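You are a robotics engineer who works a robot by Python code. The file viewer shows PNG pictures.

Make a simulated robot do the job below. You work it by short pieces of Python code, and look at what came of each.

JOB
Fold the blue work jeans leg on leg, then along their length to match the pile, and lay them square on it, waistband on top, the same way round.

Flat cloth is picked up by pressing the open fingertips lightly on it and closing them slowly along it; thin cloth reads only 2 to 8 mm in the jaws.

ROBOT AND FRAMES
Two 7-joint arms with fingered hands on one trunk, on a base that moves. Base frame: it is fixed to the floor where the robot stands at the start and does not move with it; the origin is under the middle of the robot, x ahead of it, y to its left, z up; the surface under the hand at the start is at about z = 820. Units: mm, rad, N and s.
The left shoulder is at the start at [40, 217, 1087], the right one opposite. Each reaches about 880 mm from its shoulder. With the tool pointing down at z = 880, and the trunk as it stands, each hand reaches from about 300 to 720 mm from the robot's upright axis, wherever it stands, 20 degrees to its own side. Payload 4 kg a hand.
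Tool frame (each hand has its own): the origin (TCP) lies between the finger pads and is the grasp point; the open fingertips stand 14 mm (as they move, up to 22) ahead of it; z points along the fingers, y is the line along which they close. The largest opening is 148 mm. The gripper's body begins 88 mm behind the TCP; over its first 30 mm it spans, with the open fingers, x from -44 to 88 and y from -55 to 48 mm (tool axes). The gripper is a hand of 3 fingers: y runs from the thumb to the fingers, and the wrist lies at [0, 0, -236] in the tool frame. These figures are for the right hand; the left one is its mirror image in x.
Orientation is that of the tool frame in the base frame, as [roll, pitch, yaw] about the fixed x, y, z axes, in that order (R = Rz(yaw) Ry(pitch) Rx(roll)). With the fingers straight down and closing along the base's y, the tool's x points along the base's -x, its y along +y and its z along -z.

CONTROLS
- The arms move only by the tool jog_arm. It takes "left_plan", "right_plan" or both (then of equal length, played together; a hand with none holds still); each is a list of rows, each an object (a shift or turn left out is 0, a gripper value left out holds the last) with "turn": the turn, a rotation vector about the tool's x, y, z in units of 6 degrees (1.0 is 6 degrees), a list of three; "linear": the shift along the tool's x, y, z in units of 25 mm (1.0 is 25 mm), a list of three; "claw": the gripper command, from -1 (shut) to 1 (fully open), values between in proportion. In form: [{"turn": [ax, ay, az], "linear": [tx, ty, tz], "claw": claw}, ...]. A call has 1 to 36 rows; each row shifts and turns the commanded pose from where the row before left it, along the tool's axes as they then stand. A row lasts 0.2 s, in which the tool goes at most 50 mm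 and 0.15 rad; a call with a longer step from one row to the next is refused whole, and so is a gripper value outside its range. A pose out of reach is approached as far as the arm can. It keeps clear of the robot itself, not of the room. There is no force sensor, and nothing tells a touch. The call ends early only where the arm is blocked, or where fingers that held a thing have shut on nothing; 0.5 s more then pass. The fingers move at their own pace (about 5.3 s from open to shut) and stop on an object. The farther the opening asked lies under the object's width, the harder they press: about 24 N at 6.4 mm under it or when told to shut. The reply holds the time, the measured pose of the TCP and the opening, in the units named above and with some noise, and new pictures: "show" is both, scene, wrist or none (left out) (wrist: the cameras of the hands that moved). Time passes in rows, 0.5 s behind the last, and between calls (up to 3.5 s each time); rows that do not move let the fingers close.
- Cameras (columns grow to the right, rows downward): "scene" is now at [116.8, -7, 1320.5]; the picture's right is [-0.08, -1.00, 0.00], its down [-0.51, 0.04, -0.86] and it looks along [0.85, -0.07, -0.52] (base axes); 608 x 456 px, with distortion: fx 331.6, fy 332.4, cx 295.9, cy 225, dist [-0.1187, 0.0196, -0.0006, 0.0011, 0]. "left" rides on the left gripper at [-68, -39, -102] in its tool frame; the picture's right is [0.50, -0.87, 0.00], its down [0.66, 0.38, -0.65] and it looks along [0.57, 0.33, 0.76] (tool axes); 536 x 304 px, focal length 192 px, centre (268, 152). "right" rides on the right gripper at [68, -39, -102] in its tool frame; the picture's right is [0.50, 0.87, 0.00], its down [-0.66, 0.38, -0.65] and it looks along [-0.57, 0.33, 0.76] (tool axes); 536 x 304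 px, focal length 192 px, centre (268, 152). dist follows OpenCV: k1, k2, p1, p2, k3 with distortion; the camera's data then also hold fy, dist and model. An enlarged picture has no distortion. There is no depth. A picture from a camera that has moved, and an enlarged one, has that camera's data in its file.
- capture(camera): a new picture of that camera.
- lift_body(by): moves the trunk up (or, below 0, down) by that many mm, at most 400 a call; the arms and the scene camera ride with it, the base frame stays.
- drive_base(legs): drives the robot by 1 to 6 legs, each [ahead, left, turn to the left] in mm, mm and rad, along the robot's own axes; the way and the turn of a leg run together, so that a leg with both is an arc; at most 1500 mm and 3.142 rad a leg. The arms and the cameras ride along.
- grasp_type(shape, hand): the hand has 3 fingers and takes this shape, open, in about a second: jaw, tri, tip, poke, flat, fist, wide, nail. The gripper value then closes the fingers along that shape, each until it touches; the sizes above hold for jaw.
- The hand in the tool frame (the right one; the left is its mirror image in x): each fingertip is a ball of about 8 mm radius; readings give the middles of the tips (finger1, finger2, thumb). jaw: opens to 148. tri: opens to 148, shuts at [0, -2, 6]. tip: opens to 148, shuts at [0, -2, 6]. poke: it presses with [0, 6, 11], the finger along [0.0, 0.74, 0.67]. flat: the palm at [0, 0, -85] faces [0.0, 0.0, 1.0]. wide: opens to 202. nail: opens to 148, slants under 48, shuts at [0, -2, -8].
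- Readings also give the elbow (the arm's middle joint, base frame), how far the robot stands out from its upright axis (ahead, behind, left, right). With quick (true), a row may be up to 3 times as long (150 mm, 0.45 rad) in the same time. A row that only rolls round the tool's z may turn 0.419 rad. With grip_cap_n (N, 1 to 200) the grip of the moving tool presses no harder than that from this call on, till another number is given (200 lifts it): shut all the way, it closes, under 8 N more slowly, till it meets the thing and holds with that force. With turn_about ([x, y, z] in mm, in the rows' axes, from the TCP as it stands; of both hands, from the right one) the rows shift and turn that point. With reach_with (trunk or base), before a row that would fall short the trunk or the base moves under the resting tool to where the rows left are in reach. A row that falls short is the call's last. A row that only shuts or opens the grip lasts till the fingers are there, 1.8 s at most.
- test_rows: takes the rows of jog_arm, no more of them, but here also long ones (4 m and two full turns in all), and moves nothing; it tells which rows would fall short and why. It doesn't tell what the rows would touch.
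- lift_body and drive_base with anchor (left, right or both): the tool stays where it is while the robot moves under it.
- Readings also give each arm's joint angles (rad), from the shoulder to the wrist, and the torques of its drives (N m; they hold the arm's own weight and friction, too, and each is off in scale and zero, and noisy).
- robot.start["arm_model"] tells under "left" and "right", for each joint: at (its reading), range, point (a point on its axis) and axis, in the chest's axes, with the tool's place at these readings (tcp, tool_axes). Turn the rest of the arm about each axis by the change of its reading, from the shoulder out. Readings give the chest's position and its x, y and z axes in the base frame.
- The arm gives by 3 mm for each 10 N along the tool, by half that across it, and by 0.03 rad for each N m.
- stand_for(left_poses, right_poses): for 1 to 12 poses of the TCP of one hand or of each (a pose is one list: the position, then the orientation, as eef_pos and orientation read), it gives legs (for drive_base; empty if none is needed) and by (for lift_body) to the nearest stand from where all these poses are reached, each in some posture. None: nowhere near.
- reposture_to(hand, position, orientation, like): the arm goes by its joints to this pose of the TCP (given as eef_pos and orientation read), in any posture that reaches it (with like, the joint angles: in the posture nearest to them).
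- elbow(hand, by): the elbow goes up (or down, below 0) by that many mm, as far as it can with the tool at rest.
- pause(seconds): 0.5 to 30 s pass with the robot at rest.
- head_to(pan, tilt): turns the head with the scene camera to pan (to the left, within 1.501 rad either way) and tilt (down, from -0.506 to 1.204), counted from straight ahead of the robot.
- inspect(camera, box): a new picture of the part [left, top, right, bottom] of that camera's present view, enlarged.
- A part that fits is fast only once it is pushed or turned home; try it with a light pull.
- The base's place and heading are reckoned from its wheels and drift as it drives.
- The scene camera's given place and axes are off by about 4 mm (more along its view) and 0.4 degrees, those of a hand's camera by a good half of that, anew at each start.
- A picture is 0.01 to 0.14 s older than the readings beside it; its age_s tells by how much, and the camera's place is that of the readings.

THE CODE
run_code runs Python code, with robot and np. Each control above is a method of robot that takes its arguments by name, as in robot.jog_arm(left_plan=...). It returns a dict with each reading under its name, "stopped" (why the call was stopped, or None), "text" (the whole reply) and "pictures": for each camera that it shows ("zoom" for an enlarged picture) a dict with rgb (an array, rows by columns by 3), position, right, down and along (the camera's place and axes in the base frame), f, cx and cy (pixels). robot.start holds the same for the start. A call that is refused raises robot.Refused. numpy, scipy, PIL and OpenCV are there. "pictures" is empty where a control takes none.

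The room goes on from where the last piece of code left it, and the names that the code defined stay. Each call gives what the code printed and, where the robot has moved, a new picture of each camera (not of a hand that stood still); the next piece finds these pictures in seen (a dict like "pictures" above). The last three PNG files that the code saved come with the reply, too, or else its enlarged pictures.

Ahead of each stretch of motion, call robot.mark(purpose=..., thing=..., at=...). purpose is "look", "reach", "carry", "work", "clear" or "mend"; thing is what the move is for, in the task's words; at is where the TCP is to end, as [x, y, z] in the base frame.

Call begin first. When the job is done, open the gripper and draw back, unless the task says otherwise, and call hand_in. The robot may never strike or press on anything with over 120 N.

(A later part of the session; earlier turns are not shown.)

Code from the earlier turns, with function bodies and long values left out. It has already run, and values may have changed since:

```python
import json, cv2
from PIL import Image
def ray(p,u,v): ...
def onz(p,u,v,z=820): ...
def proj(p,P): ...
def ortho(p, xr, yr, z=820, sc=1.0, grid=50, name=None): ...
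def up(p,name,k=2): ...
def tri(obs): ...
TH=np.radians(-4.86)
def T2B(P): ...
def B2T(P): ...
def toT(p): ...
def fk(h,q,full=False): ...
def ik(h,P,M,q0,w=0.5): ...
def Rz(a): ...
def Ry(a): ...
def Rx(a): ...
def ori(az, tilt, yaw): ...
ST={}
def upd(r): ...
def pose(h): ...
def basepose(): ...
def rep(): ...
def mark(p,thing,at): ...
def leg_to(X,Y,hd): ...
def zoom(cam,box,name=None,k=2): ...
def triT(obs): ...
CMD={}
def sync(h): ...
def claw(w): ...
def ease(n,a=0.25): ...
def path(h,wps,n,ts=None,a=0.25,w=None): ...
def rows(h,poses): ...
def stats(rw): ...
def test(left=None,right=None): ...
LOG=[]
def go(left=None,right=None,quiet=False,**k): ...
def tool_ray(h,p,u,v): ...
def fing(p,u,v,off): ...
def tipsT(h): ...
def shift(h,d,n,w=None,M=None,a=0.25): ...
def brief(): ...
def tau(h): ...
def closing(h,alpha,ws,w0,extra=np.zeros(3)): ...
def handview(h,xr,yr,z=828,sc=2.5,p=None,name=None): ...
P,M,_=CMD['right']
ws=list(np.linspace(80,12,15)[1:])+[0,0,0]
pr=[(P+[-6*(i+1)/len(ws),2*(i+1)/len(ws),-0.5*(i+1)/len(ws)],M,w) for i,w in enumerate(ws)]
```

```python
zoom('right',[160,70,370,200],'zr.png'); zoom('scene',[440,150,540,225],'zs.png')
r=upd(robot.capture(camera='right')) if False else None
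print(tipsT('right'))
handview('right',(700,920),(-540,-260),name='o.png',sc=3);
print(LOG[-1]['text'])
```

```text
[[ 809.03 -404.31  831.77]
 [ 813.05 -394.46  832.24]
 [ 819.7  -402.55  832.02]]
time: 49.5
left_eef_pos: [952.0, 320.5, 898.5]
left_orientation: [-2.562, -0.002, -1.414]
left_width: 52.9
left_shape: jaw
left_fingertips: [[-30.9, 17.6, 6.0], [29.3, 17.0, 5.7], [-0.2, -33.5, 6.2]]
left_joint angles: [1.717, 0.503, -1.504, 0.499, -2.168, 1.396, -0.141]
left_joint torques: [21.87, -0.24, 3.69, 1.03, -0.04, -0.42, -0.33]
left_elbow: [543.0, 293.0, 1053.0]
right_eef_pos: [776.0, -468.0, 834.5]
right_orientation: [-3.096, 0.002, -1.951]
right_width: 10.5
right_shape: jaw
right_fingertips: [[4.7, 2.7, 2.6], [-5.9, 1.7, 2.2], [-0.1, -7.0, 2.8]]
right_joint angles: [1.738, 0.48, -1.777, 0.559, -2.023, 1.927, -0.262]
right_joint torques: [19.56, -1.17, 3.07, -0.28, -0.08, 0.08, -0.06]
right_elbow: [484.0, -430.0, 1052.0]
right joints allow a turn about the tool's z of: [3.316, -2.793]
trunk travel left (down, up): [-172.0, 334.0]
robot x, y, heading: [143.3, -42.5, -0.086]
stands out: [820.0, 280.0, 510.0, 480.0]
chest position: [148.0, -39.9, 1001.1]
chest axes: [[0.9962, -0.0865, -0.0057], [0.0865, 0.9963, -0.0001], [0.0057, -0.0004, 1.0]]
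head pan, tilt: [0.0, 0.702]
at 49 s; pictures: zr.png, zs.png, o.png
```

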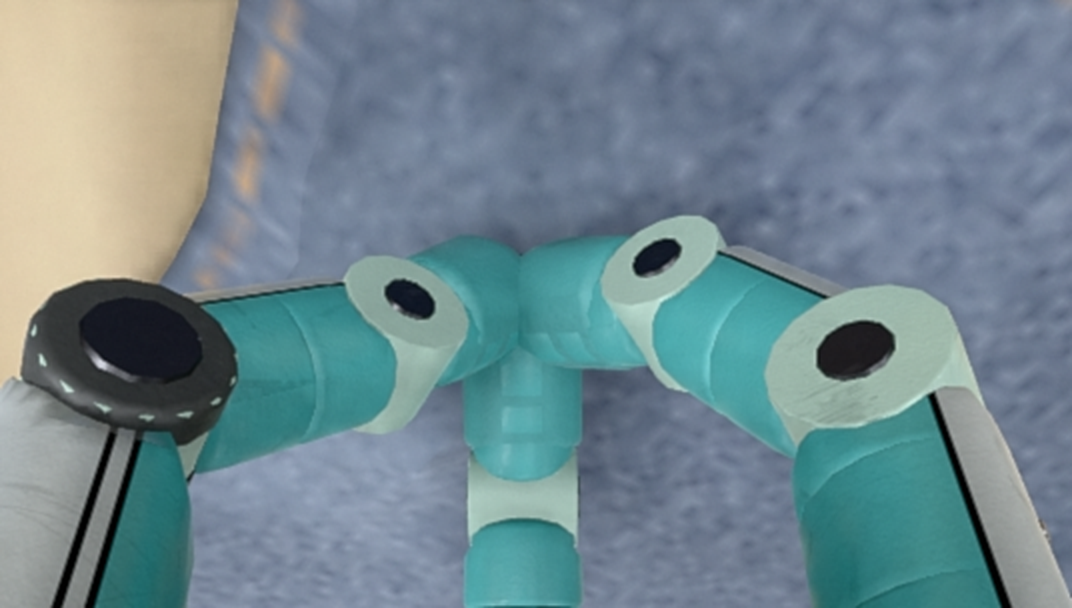

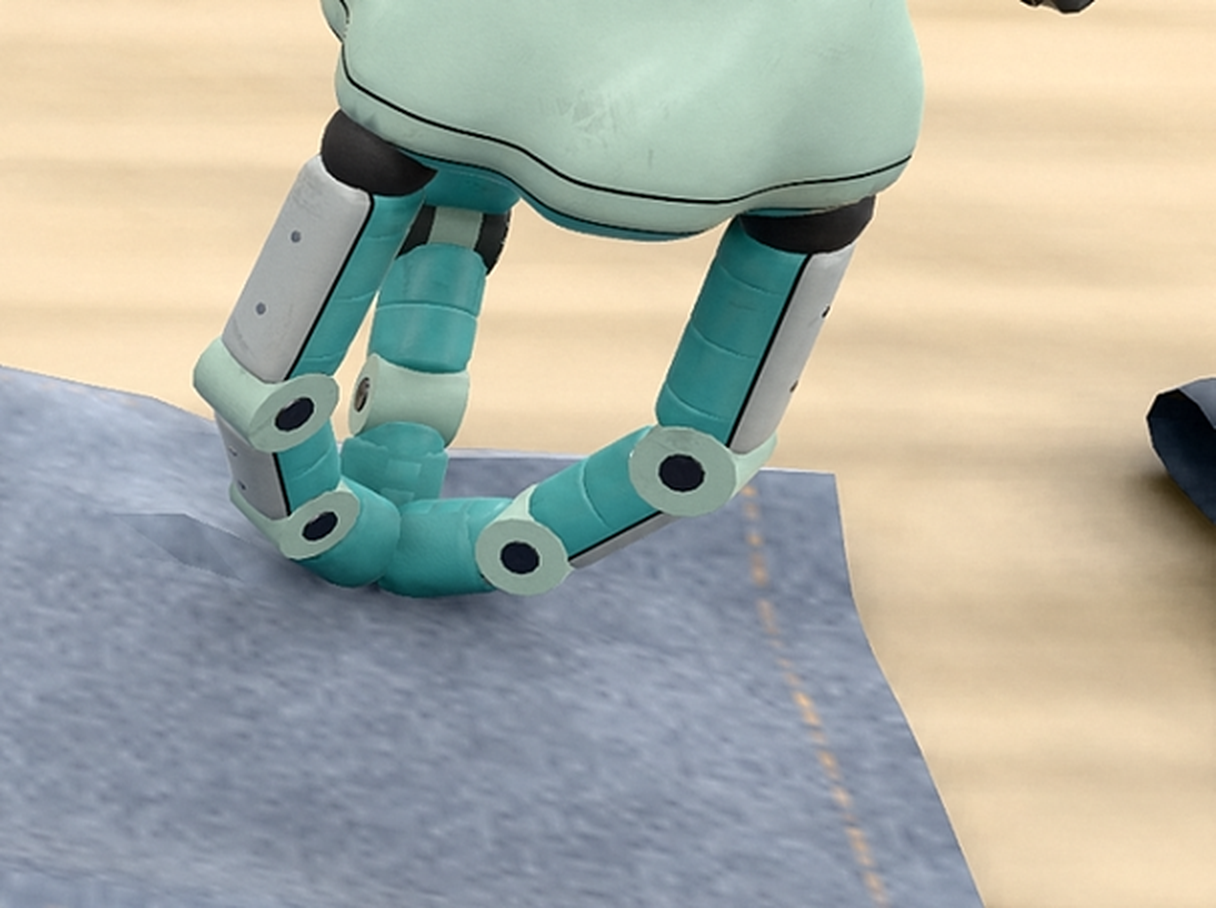

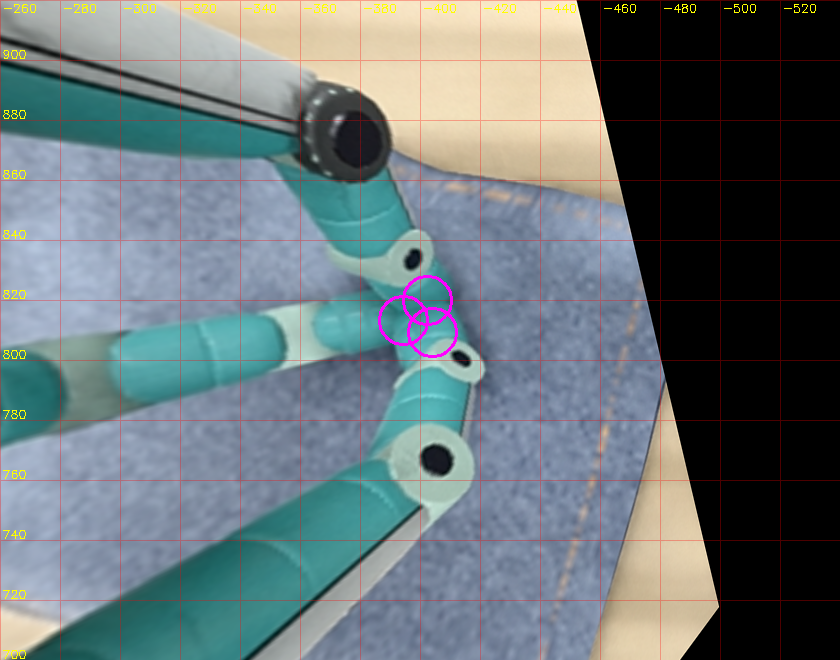

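```python
mark('mend','outer seam at the far cuff',[806,-398,834])
Mv=ori(-15,0,90)
test(None,path('right',[([807,-398,832],Mv)],6,w=80))
pr=path('right',[([806,-398,853],Mv)],3,w=[0,80,80])
pr+=[pr[-1]]*11
r=go(None,pr,quiet=True); brief()
print(tipsT('right'))
r=robot.capture(camera='right')
handview('right',(700,920),(-540,-260),name='o.png',sc=3,p=r['pictures']['right']);
```

```text
{'right_plan': (np.float64(1.0), np.float64(0.012))}
every row is in reach
right fingertips at the last pose, as now bent (base frame): [[766.0, -469.0, 831.0], [769.0, -460.0, 831.0], [776.0, -467.0, 830.0]]
right err [ 3.5  -0.85  0.  ] rot [ 0.06 -0.23  0.08] w 79.4
["right joints allow a turn about the tool's z of: [3.665, -2.443]"]
   left tips z [883.78 884.48 911.66] tau [21.73  0.26  3.62  0.92 -0.03 -0.47 -0.35] tips [-30.9  17.6   6.   29.3  17.    5.7  -0.2 -33.5   6.2] chest 1001.1
   right tips z [847.23 846.7  847.27] tau [20.19 -1.84  2.18 -0.52 -0.13  0.01 -0.06] tips [ 41.8  24.6   5.6 -40.7  24.    6.3   0.4 -48.1   5.9] chest 1001.1
[[ 774.99 -432.9   847.23]
 [ 796.81 -353.34  846.7 ]
 [ 855.9  -411.62  847.27]]
at 52 s; pictures: scene, right, o.png
```

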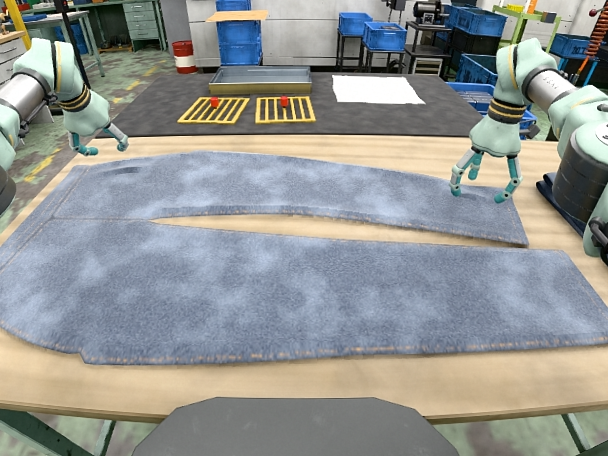

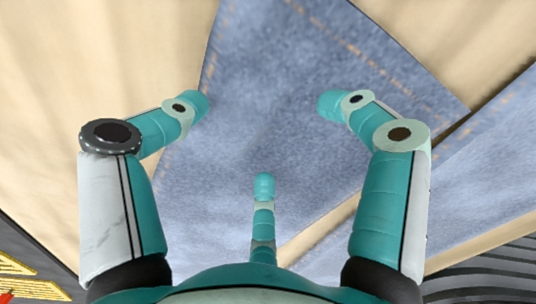

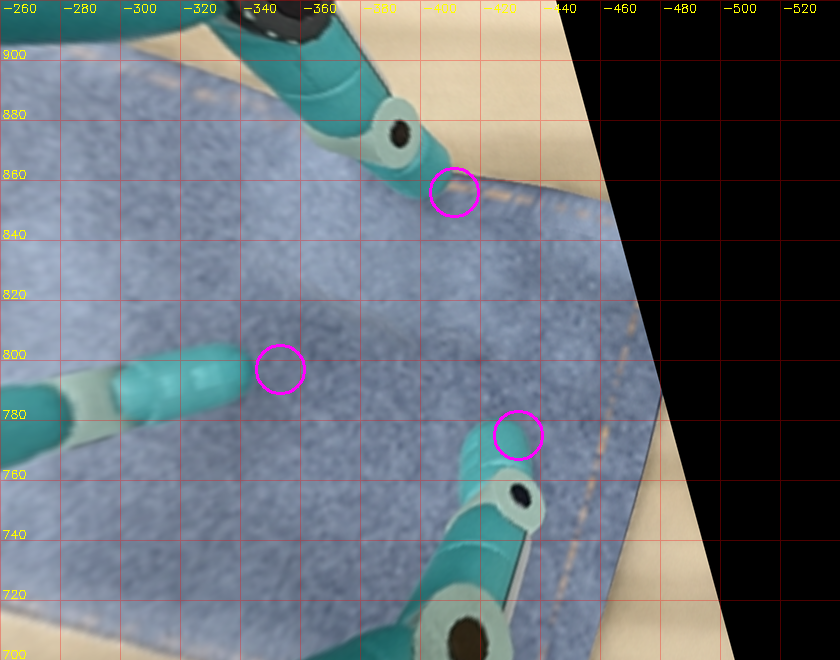

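```python
r=go(None,path('right',[([803,-397,832.8],Mv)],4,w=80),quiet=True); brief()
P,M,_=CMD['right']
ws=list(np.linspace(80,40,11)[1:])
r=go(None,[(P,M,w) for w in ws],quiet=True); brief()
zoom('right',[140,50,390,220],'zr.png'); zoom('scene',[440,150,540,225],'zs.png');
```

```text
right err [ 1.95 -0.23  3.9 ] rot [ 0.06 -0.23  0.08] w 79.1
["right joints allow a turn about the tool's z of: [3.491, -2.618]"]
   left tips z [883.88 884.58 911.76] tau [21.58  0.78  3.63  1.01 -0.07 -0.39 -0.25] tips [-30.9  17.6   6.   29.3  17.    5.7  -0.2 -33.5   6.2] chest 1001.1
   right tips z [831.34 830.6  830.97] tau [14.88 -2.22  1.74 -0.07  0.17  0.44 -0.09] tips [ 41.7  22.7   5.2 -41.3  22.6   6.1   0.4 -48.1   5.9] chest 1001.1
right err [ 1.96 -0.33  1.7 ] rot [ 0.03 -0.34  0.08] w 31.1
["right joints allow a turn about the tool's z of: [3.491, -2.618]"]
   left tips z [884.28 884.98 912.16] tau [21.43  0.02  3.53  0.89  0.04 -0.44 -0.41] tips [-30.9  17.6   6.   29.3  17.    5.7  -0.2 -33.5   6.2] chest 1001.1
   right tips z [832.02 831.68 831.49] tau [17.85 -1.41  2.41 -0.47 -0.09  0.13 -0.09] tips [ 15.8   9.    2.4 -16.2   8.5   2.8   0.3 -16.5   3.1] chest 1001.1
at 61 s; pictures: scene, right, zr.png, zs.png
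```

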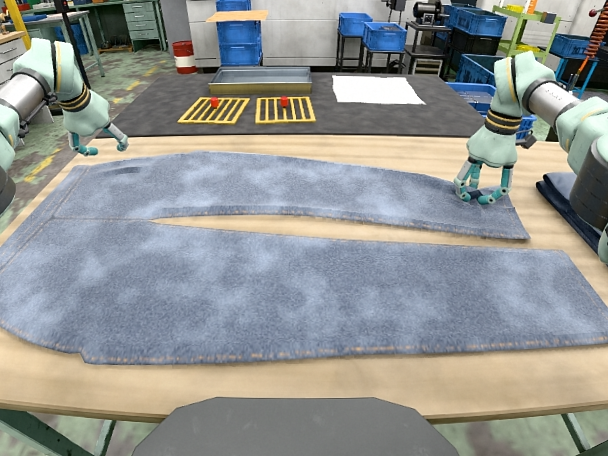

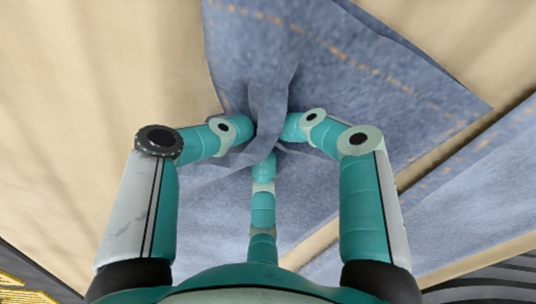

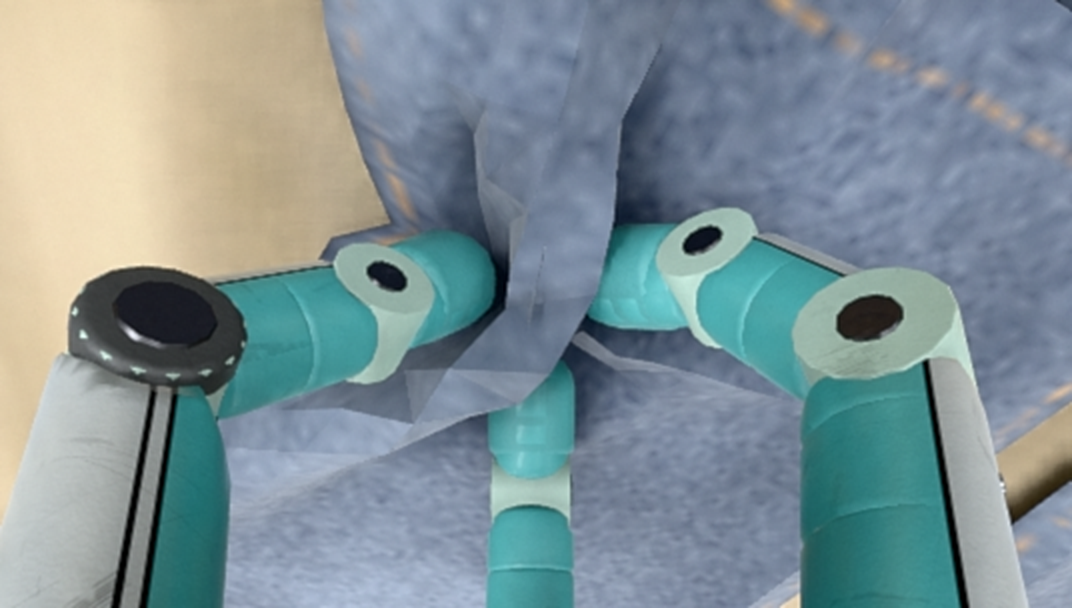

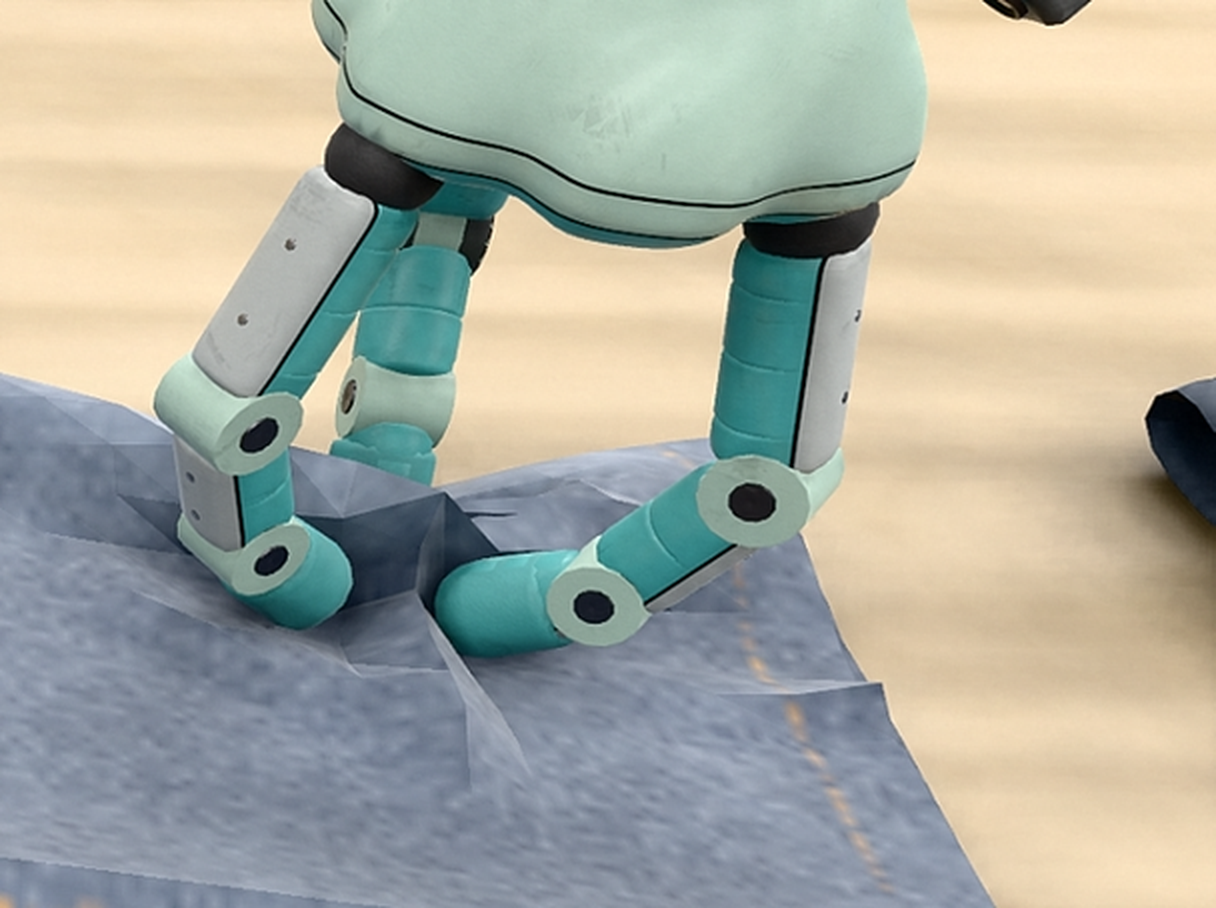

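```python
r=go(None,[(P,M,w) for w in (24,16,0,0)],quiet=True); brief()
mark('work','far leg of the jeans',[790,-392,880])
r=go(None,path('right',[([790,-392,880],ori(-18,12,90))],6,w=0),quiet=True); brief()
zoom('right',[140,50,390,220],'zr.png'); zoom('scene',[410,130,550,235],'zs.png');
```

```text
right err [ 2.17 -0.51  0.7 ] rot [ 0.06 -0.23  0.08] w 21.6
["right joints allow a turn about the tool's z of: [3.491, -2.618]"]
   left tips z [884.08 884.78 911.96] tau [21.42  0.21  3.42  0.68 -0.05 -0.42 -0.33] tips [-30.9  17.6   6.   29.3  17.    5.7  -0.2 -33.5   6.2] chest 1001.1
   right tips z [831.96 832.8  831.63] tau [18.74 -1.98  2.53 -0.42 -0.12  0.12 -0.06] tips [  9.2   5.7   1.5  -9.6   5.6   0.7   0.9 -10.2   1.9] chest 1001.1
right err [-1.06  0.03  0.9 ] rot [-0.08  0.14  0.04] w 21.3
["right joints allow a turn about the tool's z of: [3.142, -3.142]"]
   left tips z [883.98 884.68 911.86] tau [21.74  0.66  3.49  1.03 -0.04 -0.39 -0.32] tips [-30.9  17.6   6.   29.3  17.    5.7  -0.2 -33.5   6.2] chest 1001.1
   right tips z [878.91 879.04 881.14] tau [18.47 -1.95  5.38 -0.21 -0.46 -0.02 -0.02] tips [  8.8   5.    1.   -9.6   5.6   0.7   0.9 -10.2   1.9] chest 1001.1
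at 64 s; pictures: scene, right, zr.png, zs.png
```

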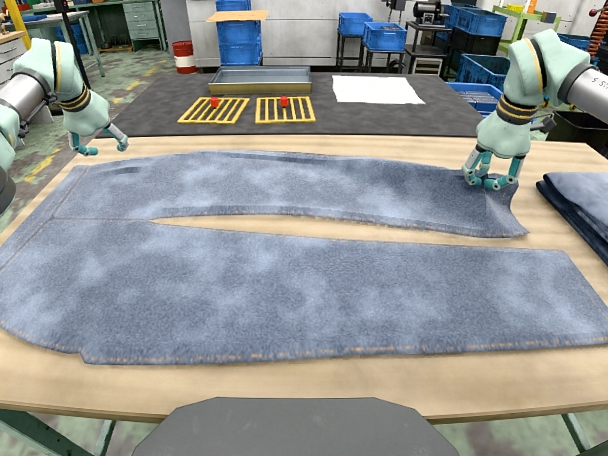

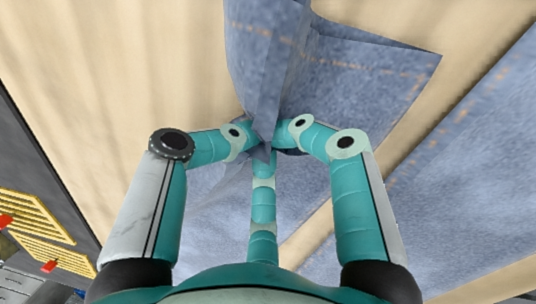

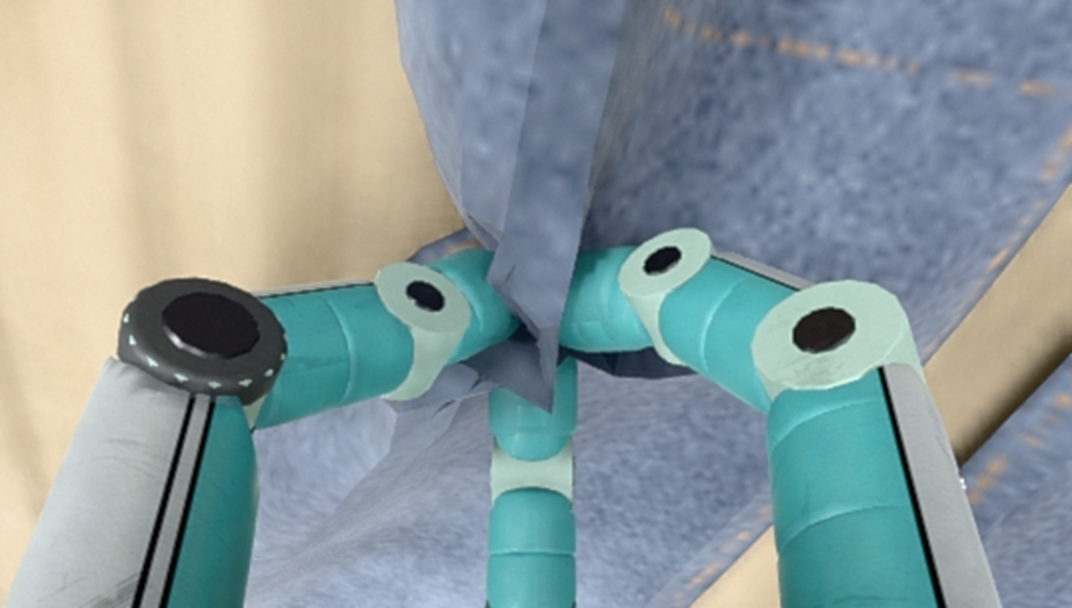

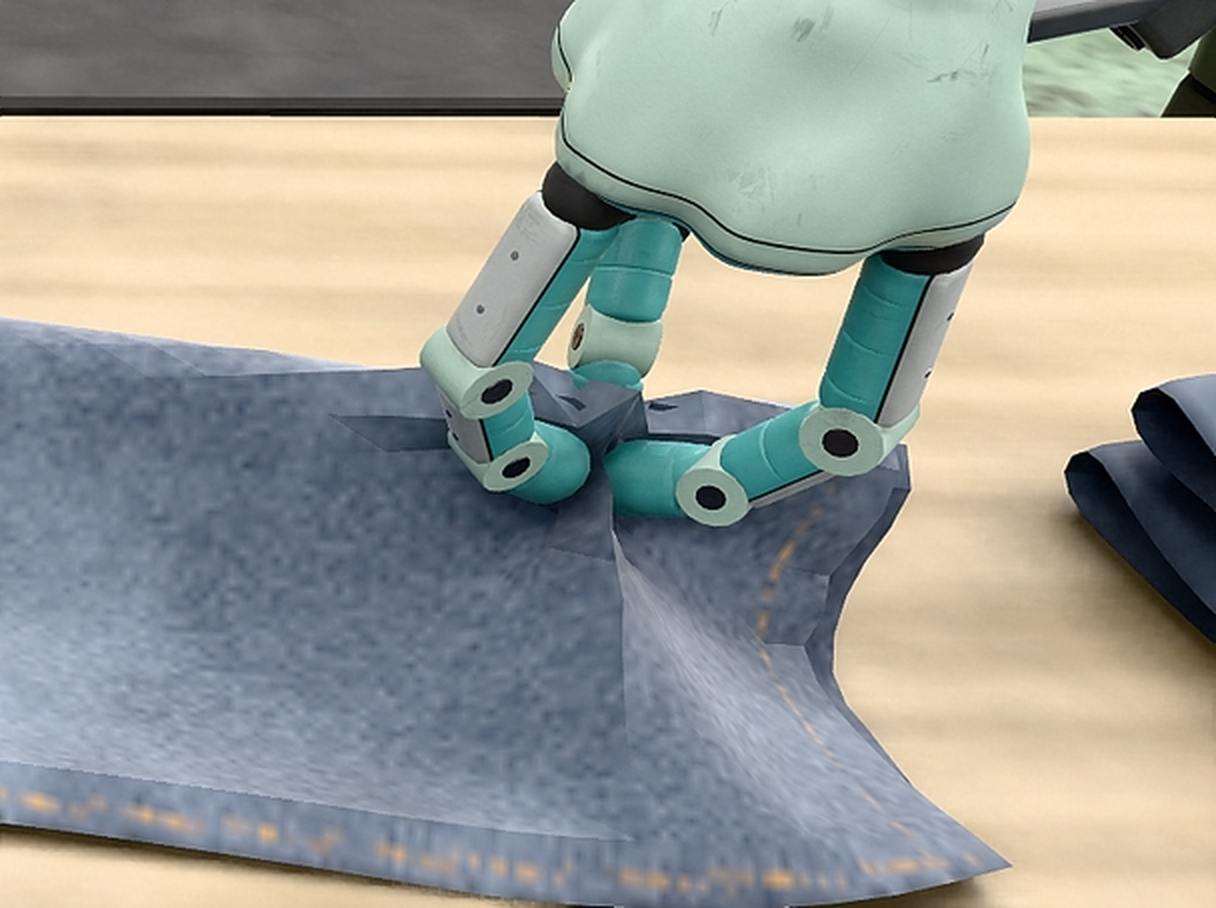

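```python
def leg_to(X,Y,hd):
    x,y,a=ST['robot x, y, heading']; t=T2B([X,Y,0]); d=t[:2]-[x,y]
    da=np.radians(hd)+TH-a
    c,s=np.cos(a),np.sin(a); v=np.array([c*d[0]+s*d[1],-s*d[0]+c*d[1]])
    if abs(da)>1e-4:
        V=np.array([[np.sin(da),-(1-np.cos(da))],[1-np.cos(da),np.sin(da)]])/da; v=np.linalg.solve(V,v)
    return [float(v[0]),float(v[1]),float(da)]
def chk(h,P,M,X,Y,hd,zc=None,q0=None):
    zc=zc or ST['chest position'][2]
    Rb=Rz(hd); c=np.array([X,Y,zc])+Rb@[2+4.5,0,-4.5]
    q,e,er=ik(h,Rb.T@(np.array(P,float)-c),Rb.T@M,np.array(ST[h+'_joint angles']) if q0 is None else q0,w=1.0)
    el=Rb@fk(h,q,True)[2][3]+c
    return q,round(e,1),round(er,3),el
MRh=ori(-20,44,90)
for h,P_,M_ in(('right',[735,-348,925],MRh),('left',[918,400,900],ori(14,33,90)),('left',[925,400,832],ori(15,0,90)),('left',[737,400,1020],ori(10,15,90)),('left',[530,400,850],ori(0,10,90)),('right',[520,-410,850],ori(-5,35,90))):
    print(h,P_,chk(h,P_,M_,135,105,-45))
print(leg_to(135,105,-45))
mark('work','far leg of the jeans',[735,-348,925])
pr=path('right',[([735,-348,925],MRh)],8,w=0)
test(None,pr)
```

```text
right [735, -348, 925] (array([ 1.71, -0.08, -1.5 ,  0.8 , -2.2 ,  1.21,  0.19]), np.float64(0.0), np.float64(0.0), array([ 304.97, -289.82, 1052.83]))
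left [918, 400, 900] (array([ 1.72,  1.69, -1.37,  1.55, -2.63,  1.86,  0.21]), np.float64(0.0), np.float64(0.0), array([ 565.44,  498.63, 1001.16]))
left [925, 400, 832] (array([ 1.89,  1.29, -1.78,  0.56, -2.33,  2.1 , -0.41]), np.float64(0.0), np.float64(0.0), array([ 648.21,  382.82, 1033.02]))
left [737, 400, 1020] (array([ 2.97,  1.31, -2.45,  1.27, -2.86,  2.84, -0.53]), np.float64(108.4), np.float64(0.127), array([ 593.22,  444.67, 1105.74]))
left [530, 400, 850] (array([ 1.54,  2.48, -1.16,  2.51, -2.03,  2.05,  0.15]), np.float64(7.8), np.float64(0.02), array([ 300.08,  594.16, 1017.64]))
right [520, -410, 850] (array([ 1.6 ,  0.6 , -1.48,  1.6 , -2.1 ,  1.3 , -0.01]), np.float64(0.0), np.float64(0.0), array([ 109.64, -430.39, 1011.82]))
[-63.95742124682269, 123.66563247234178, -0.7842211650443728]
{'right_plan': (np.float64(13.9), np.float64(0.093))}
every row is in reach
right fingertips at the last pose, as now bent (base frame): [[695.0, -416.0, 922.0], [702.0, -399.0, 921.0], [710.0, -413.0, 932.0]]
at 64 s; pictures: scene
```

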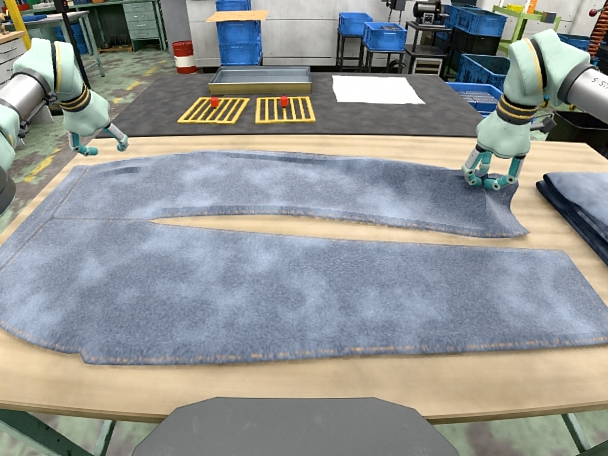

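```python
r=go(None,pr,quiet=True)
mark('reach','outer seam at the far hip',[925,400,832])
r=upd(robot.drive_base(legs=[leg_to(135,105,-45)],anchor='both')); print(r['text'].split('\n')[-1]); rep()
r=upd(robot.head_to(pan=0.9,tilt=0.62))
```

```text
right err [-1.54 -0.41  1.2 ] rot [-0.1   0.06  0.15] w 17.3
["right joints allow a turn about the tool's z of: [2.269, -4.363]"]
head pan, tilt: [0.0, 0.702]
t 73.7 stopped None base (array([133.55, 107.8 ]), np.float64(-45.273807073947026)) chest z 1001.1
left [922.16 394.95 897.7 ] z [ 0.53  0.13 -0.84] y [-0.82 -0.2  -0.54] w 52.9 
   q [ 1.88  1.69 -1.5   1.56 -2.65  1.88  0.21] tau [ 5.34 -4.11  6.99  0.76 -0.21 -0.49 -0.32] elb [ 567.77  498.9  1000.  ] 
   tips [-30.9  17.6   6.   29.3  17.    5.7  -0.2 -33.5   6.2]
right [ 733.26 -352.04  926.  ] z [ 0.65 -0.24 -0.72] y [-0.67  0.25 -0.7 ] w 17.0 
   q [ 1.7  -0.06 -1.46  0.82 -2.24  1.22  0.18] tau [20.89  0.87  4.93  0.2  -0.44 -0.47 -0.11] elb [ 298.79 -291.73 1052.  ] 
   tips [  8.7   5.5   1.2  -8.5   5.3   1.3   0.2 -10.2   3.5]
at 75 s; pictures: scene, right, left
```

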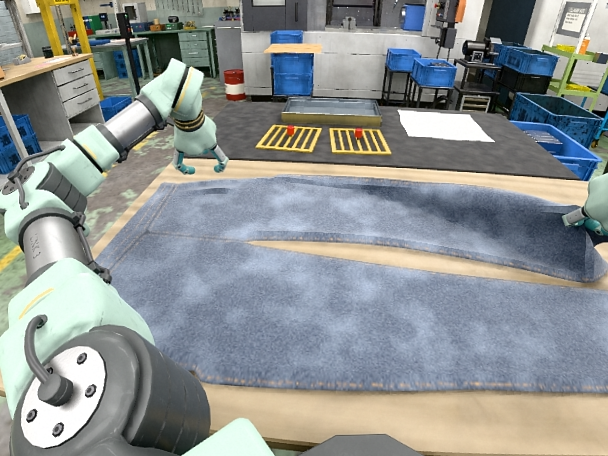

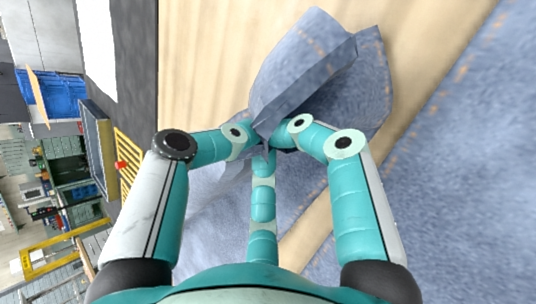

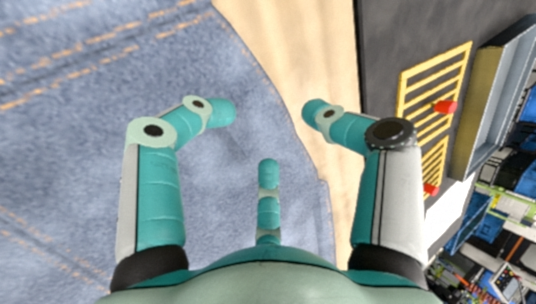

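```python
S7=seen['scene']
ortho(toT(S7),(350,1150),(-700,650),z=828,name='o3.png')
handview('left',(820,1120),(240,580),name='o.png',sc=2.5);
```

```text
at 75 s; pictures: o3.png, o.png
```

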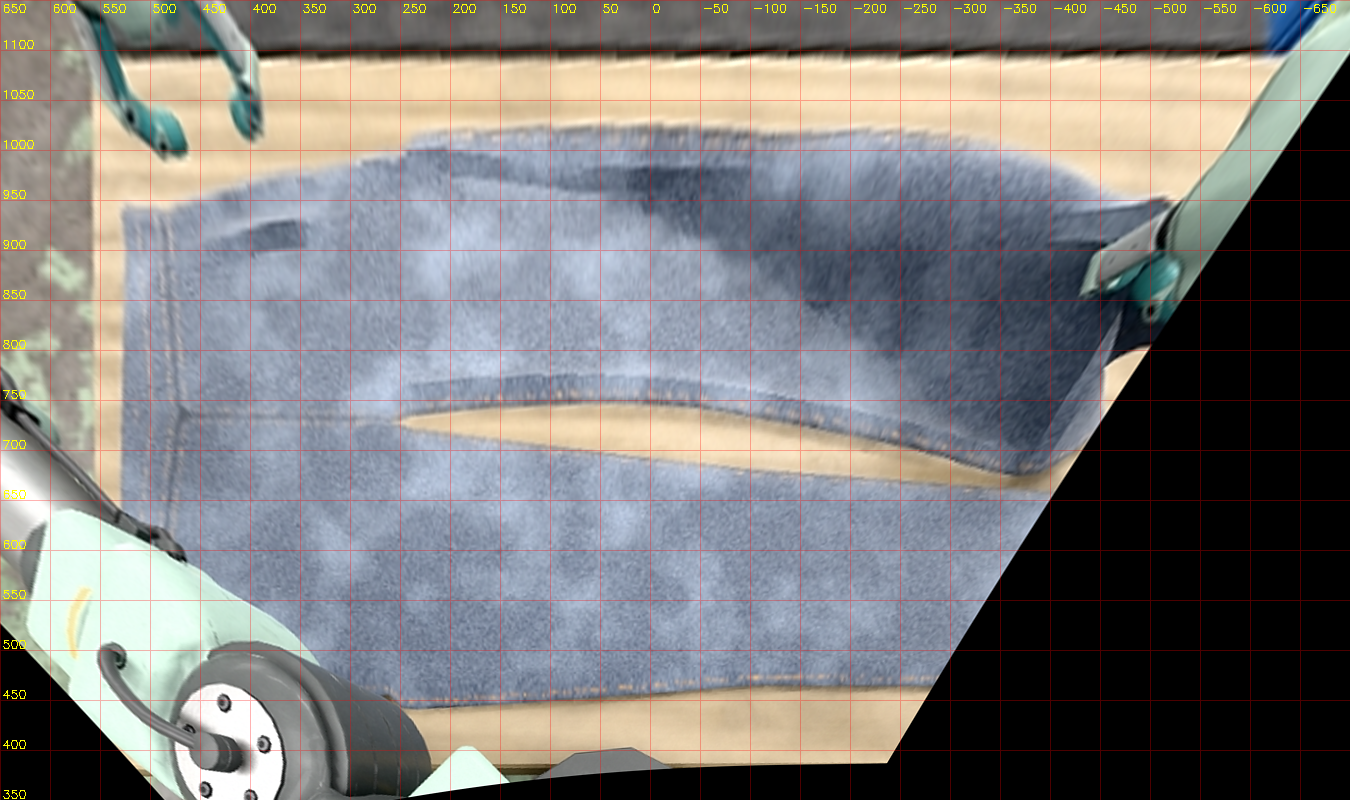

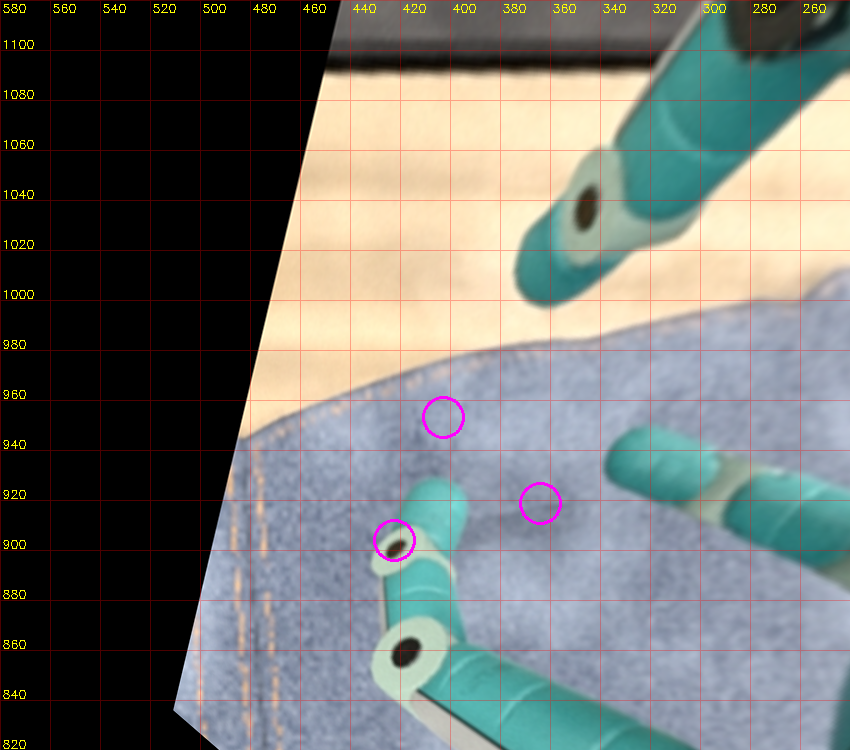

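```python
sync('left'); sync('right'); CMD['right'][2]=0
MLv=ori(14,0,90)
pl=path('left',[([924,381,862],MLv),([924,380,832.8],MLv)],13,w=72)
test(pl)
r=go(pl,None,quiet=True); brief(); print(tipsT('left'))
r=robot.capture(camera='left')
handview('left',(820,1120),(240,580),name='o.png',sc=2.5,p=r['pictures']['left']);
```

```text
{'left_plan': (np.float64(12.1), np.float64(0.074))}
every row is in reach
left fingertips at the last pose, as now bent (base frame): [[930.0, 328.0, 829.0], [939.0, 269.0, 829.0], [985.0, 306.0, 829.0]]
left err [-0.07 -0.06  3.4 ] rot [-0.05  0.2   0.07] w 71.8
["left joints allow a turn about the tool's z of: [2.618, -3.491]"]
   left tips z [831.38 830.98 829.64] tau [ 7.48 -2.15  2.52  1.12  0.27  0.27 -0.32] tips [-37.8  21.    4.9  36.7  21.2   5.3  -0.1 -43.7   6.4] chest 1001.2
   right tips z [921.51 921.58 930.78] tau [20.24  0.35  4.79  0.2  -0.52 -0.52 -0.1 ] tips [  8.7   5.5   1.2  -8.5   5.3   1.3   0.2 -10.2   3.5] chest 1001.2
[[894.35 411.5  831.38]
 [912.27 339.18 830.98]
 [966.27 390.66 829.64]]
at 79 s; pictures: scene, left, o.png
```

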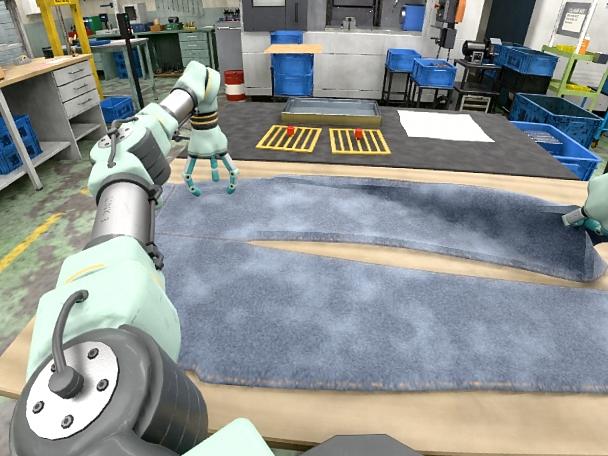

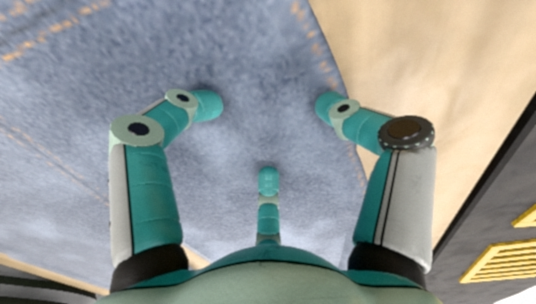

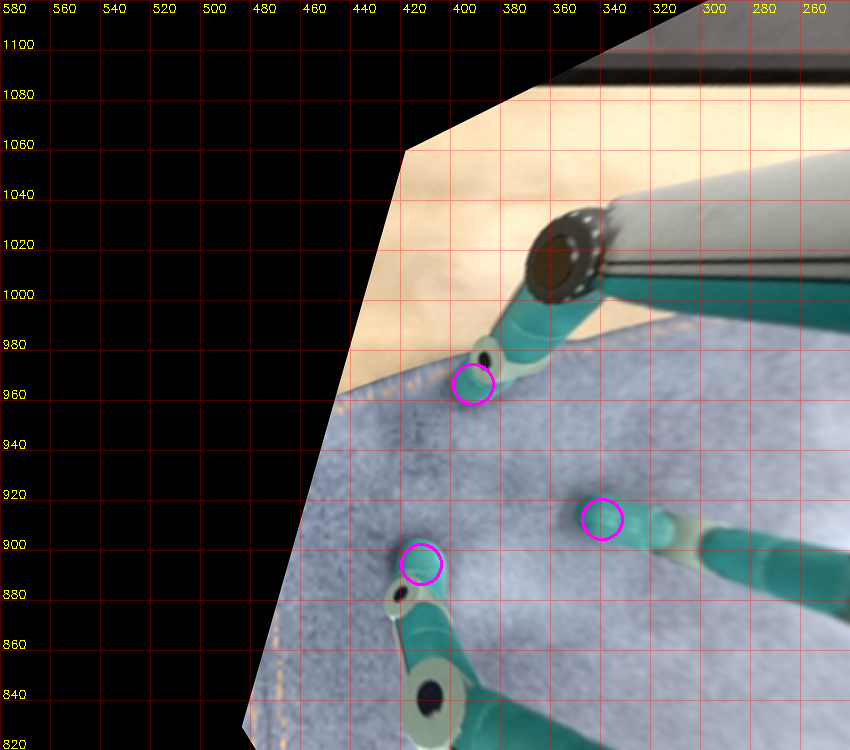

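```python
P,M,_=CMD['left']
ws=list(np.linspace(72,16,13)[1:])+[0,0]
r=go([(P+[0,0,-0.8*min(1,i/6)],M,w) for i,w in enumerate(ws)],None,quiet=True); brief()
zoom('left',[140,50,390,220],'zl.png'); zoom('scene',[150,140,270,230],'zs.png');
```

```text
left err [ 0.13 -0.04  2.1 ] rot [ 0.01 -0.02  0.07] w 19.7
["left joints allow a turn about the tool's z of: [2.618, -3.491]"]
   left tips z [832.  831.6 831.4] tau [ 8.4  -1.57  3.34  1.21  0.01  0.07 -0.35] tips [ -7.6   5.    2.1   9.2   5.    2.5  -0.3 -11.3   2.7] chest 1001.1
   right tips z [921.41 921.48 930.68] tau [20.5   0.54  4.86  0.63 -0.52 -0.52 -0.07] tips [  8.7   5.5   1.2  -8.5   5.3   1.3   0.2 -10.2   3.5] chest 1001.1
at 88 s; pictures: scene, left, zl.png, zs.png
```

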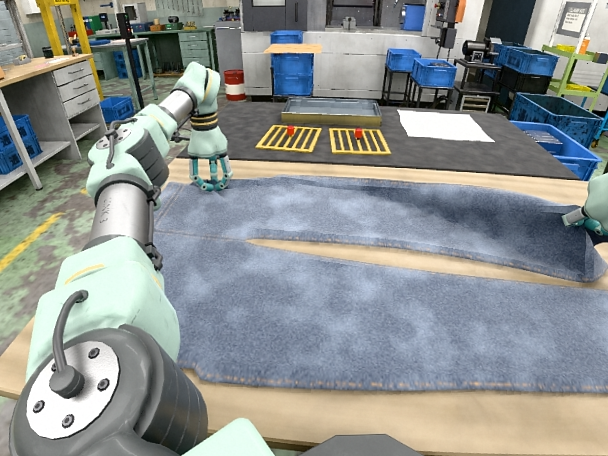

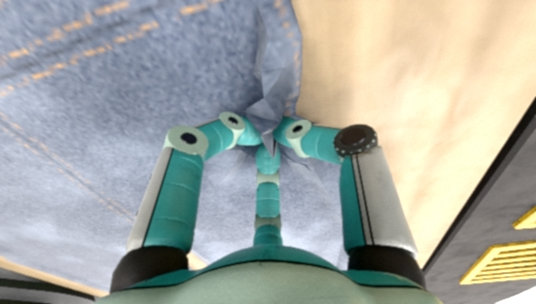

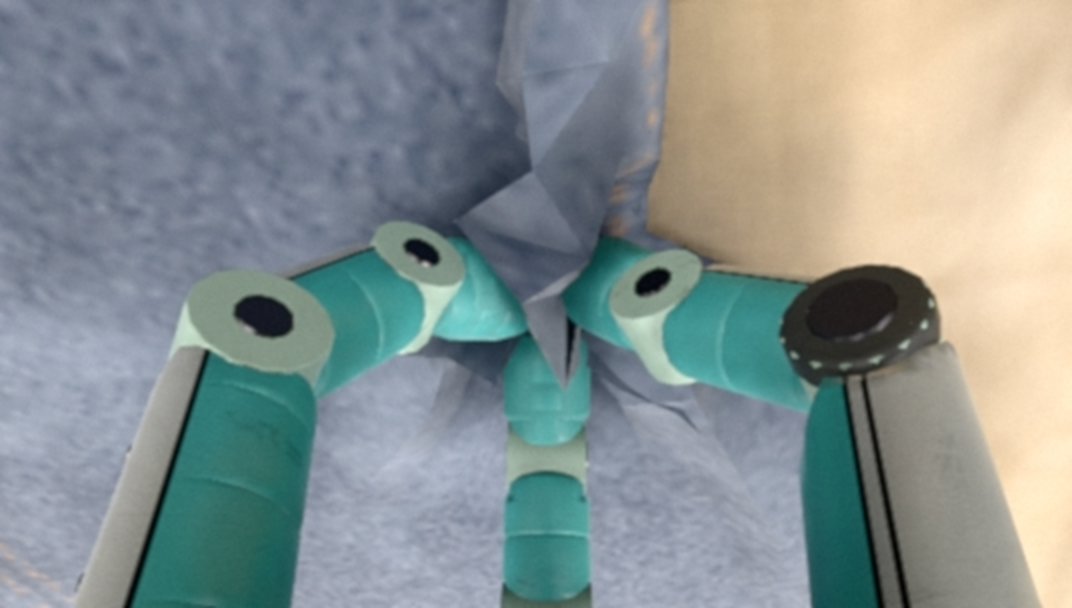

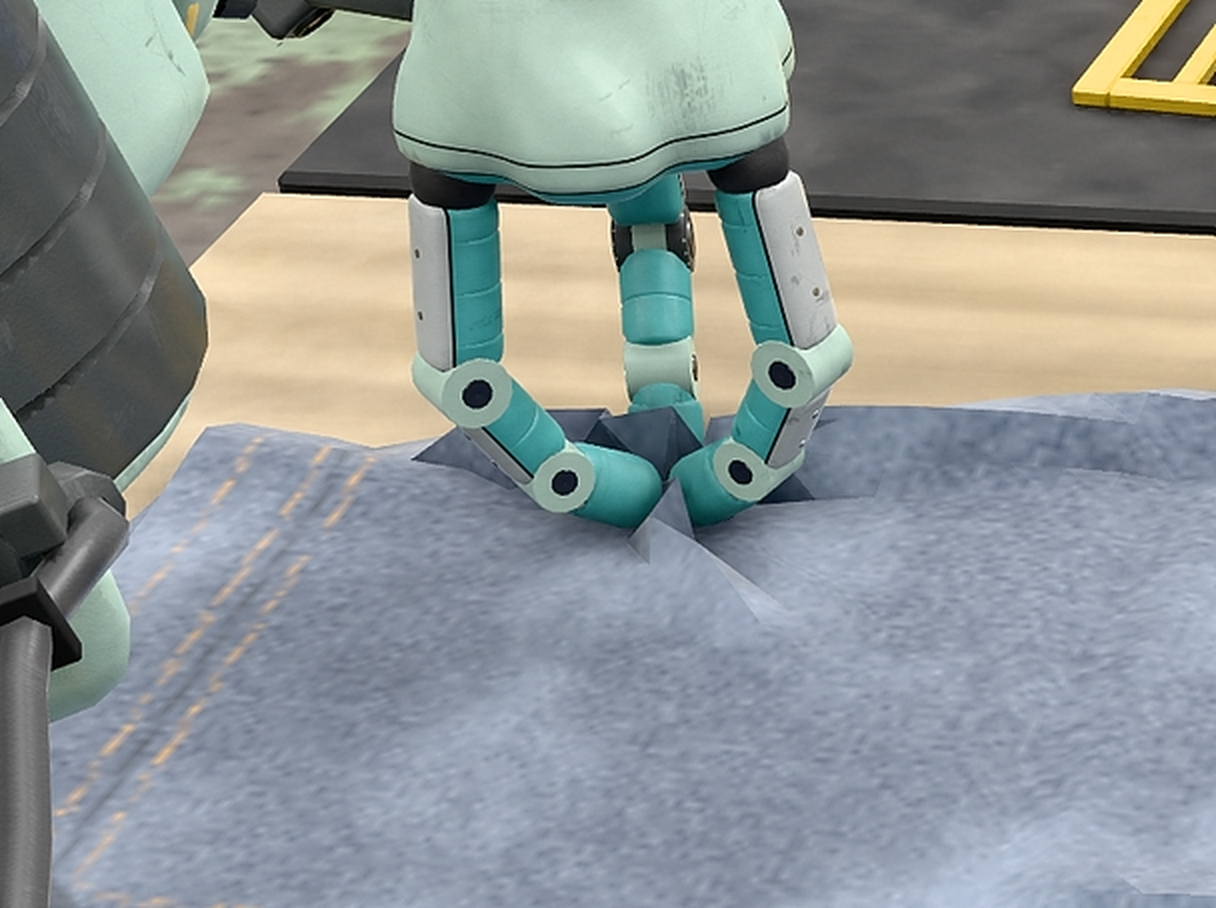

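```python
pl=path('left',[([900,380,885],ori(12,8,90)),([835,379,950],ori(10,25,90)),([750,378,985],ori(5,40,90))],14,w=0)
pr=path('right',[([715,-380,975],ori(-18,46,90))],14,w=0)
test(pl,pr)
```

```text
{'left_plan': (np.float64(23.7), np.float64(0.074)), 'right_plan': (np.float64(5.6), np.float64(0.005))}
every row is in reach
left fingertips at the last pose, as now bent (base frame): [[775.0, 322.0, 982.0], [775.0, 305.0, 982.0], [788.0, 314.0, 992.0]]
right fingertips at the last pose, as now bent (base frame): [[673.0, -447.0, 970.0], [681.0, -431.0, 969.0], [688.0, -444.0, 980.0]]
at 88 s; pictures: scene
```

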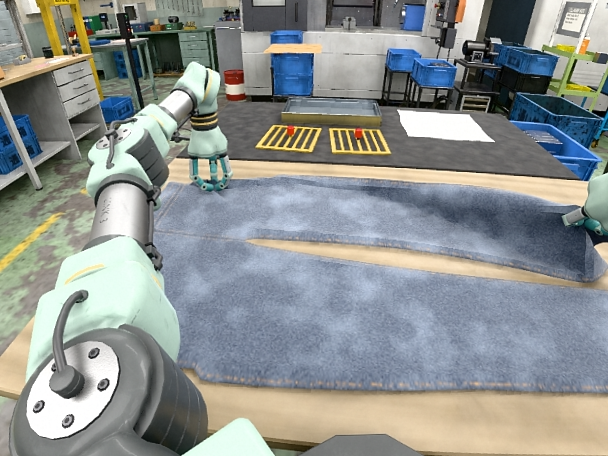

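```python
mark('work','far leg, folded onto the near leg',[750,378,985])
r=go(pl,pr)
```

```text
left err [-1.68  0.56  2.1 ] rot [ 0.12 -0.07 -0.27] w 16.5
right err [-1.09 -0.58 -0.6 ] rot [ 0.02  0.07 -0.24] w 17.0
["left joints allow a turn about the tool's z of: [3.665, -2.967]", "right joints allow a turn about the tool's z of: [3.142, -3.142]"]
t 91.7 stopped None base (array([133.55, 107.8 ]), np.float64(-45.273807073947026)) chest z 1000.4
left [748.32 378.56 987.1 ] z [ 0.64  0.05 -0.77] y [-0.76 -0.06 -0.64] w 16.5 
   q [ 1.73  1.96 -0.98  2.22 -2.69  2.35  0.07] tau [ 0.2  -1.05  6.2  -1.37 -0.7  -0.6  -0.38] elb [ 482.39  558.88 1000.  ] 
   tips [ -7.2   4.    2.1   8.2   4.5   1.3  -0.3 -12.4   3.8]
right [ 713.91 -380.58  974.4 ] z [ 0.68 -0.22 -0.7 ] y [-0.66  0.22 -0.72] w 17.0 
   q [ 1.76  0.02 -1.42  0.84 -2.18  1.25  0.07] tau [21.31  1.99  4.93  0.26 -0.69 -0.65 -0.06] elb [ 277.4  -311.62 1074.  ] 
   tips [  7.7   5.3   1.5  -8.5   5.3   1.3   0.2 -10.2   3.5]
at 92 s; pictures: scene, right, left
```

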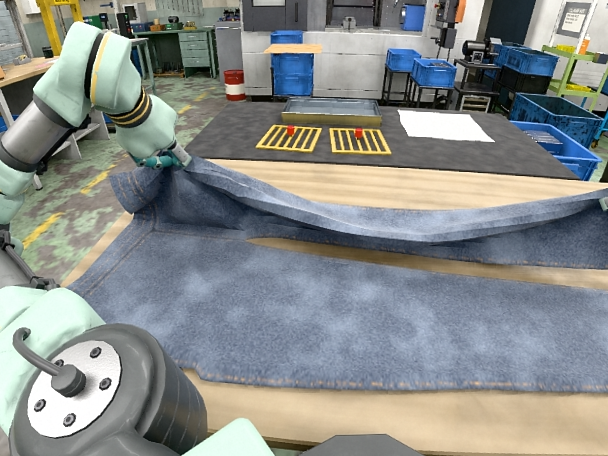

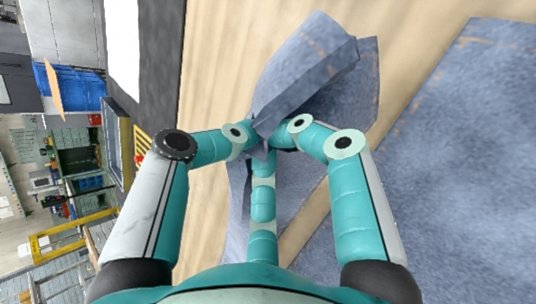

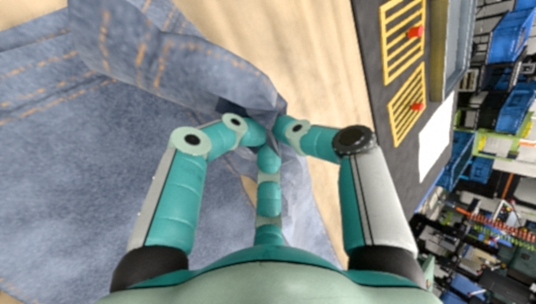

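```python
zoom('scene',[90,120,330,300],'za.png'); zoom('scene',[300,140,608,330],'zb.png')
S8=seen['scene']
ortho(toT(S8),(350,1150),(-700,650),z=828,name='o3.png');
```

```text
at 93 s; pictures: za.png, zb.png, o3.png
```

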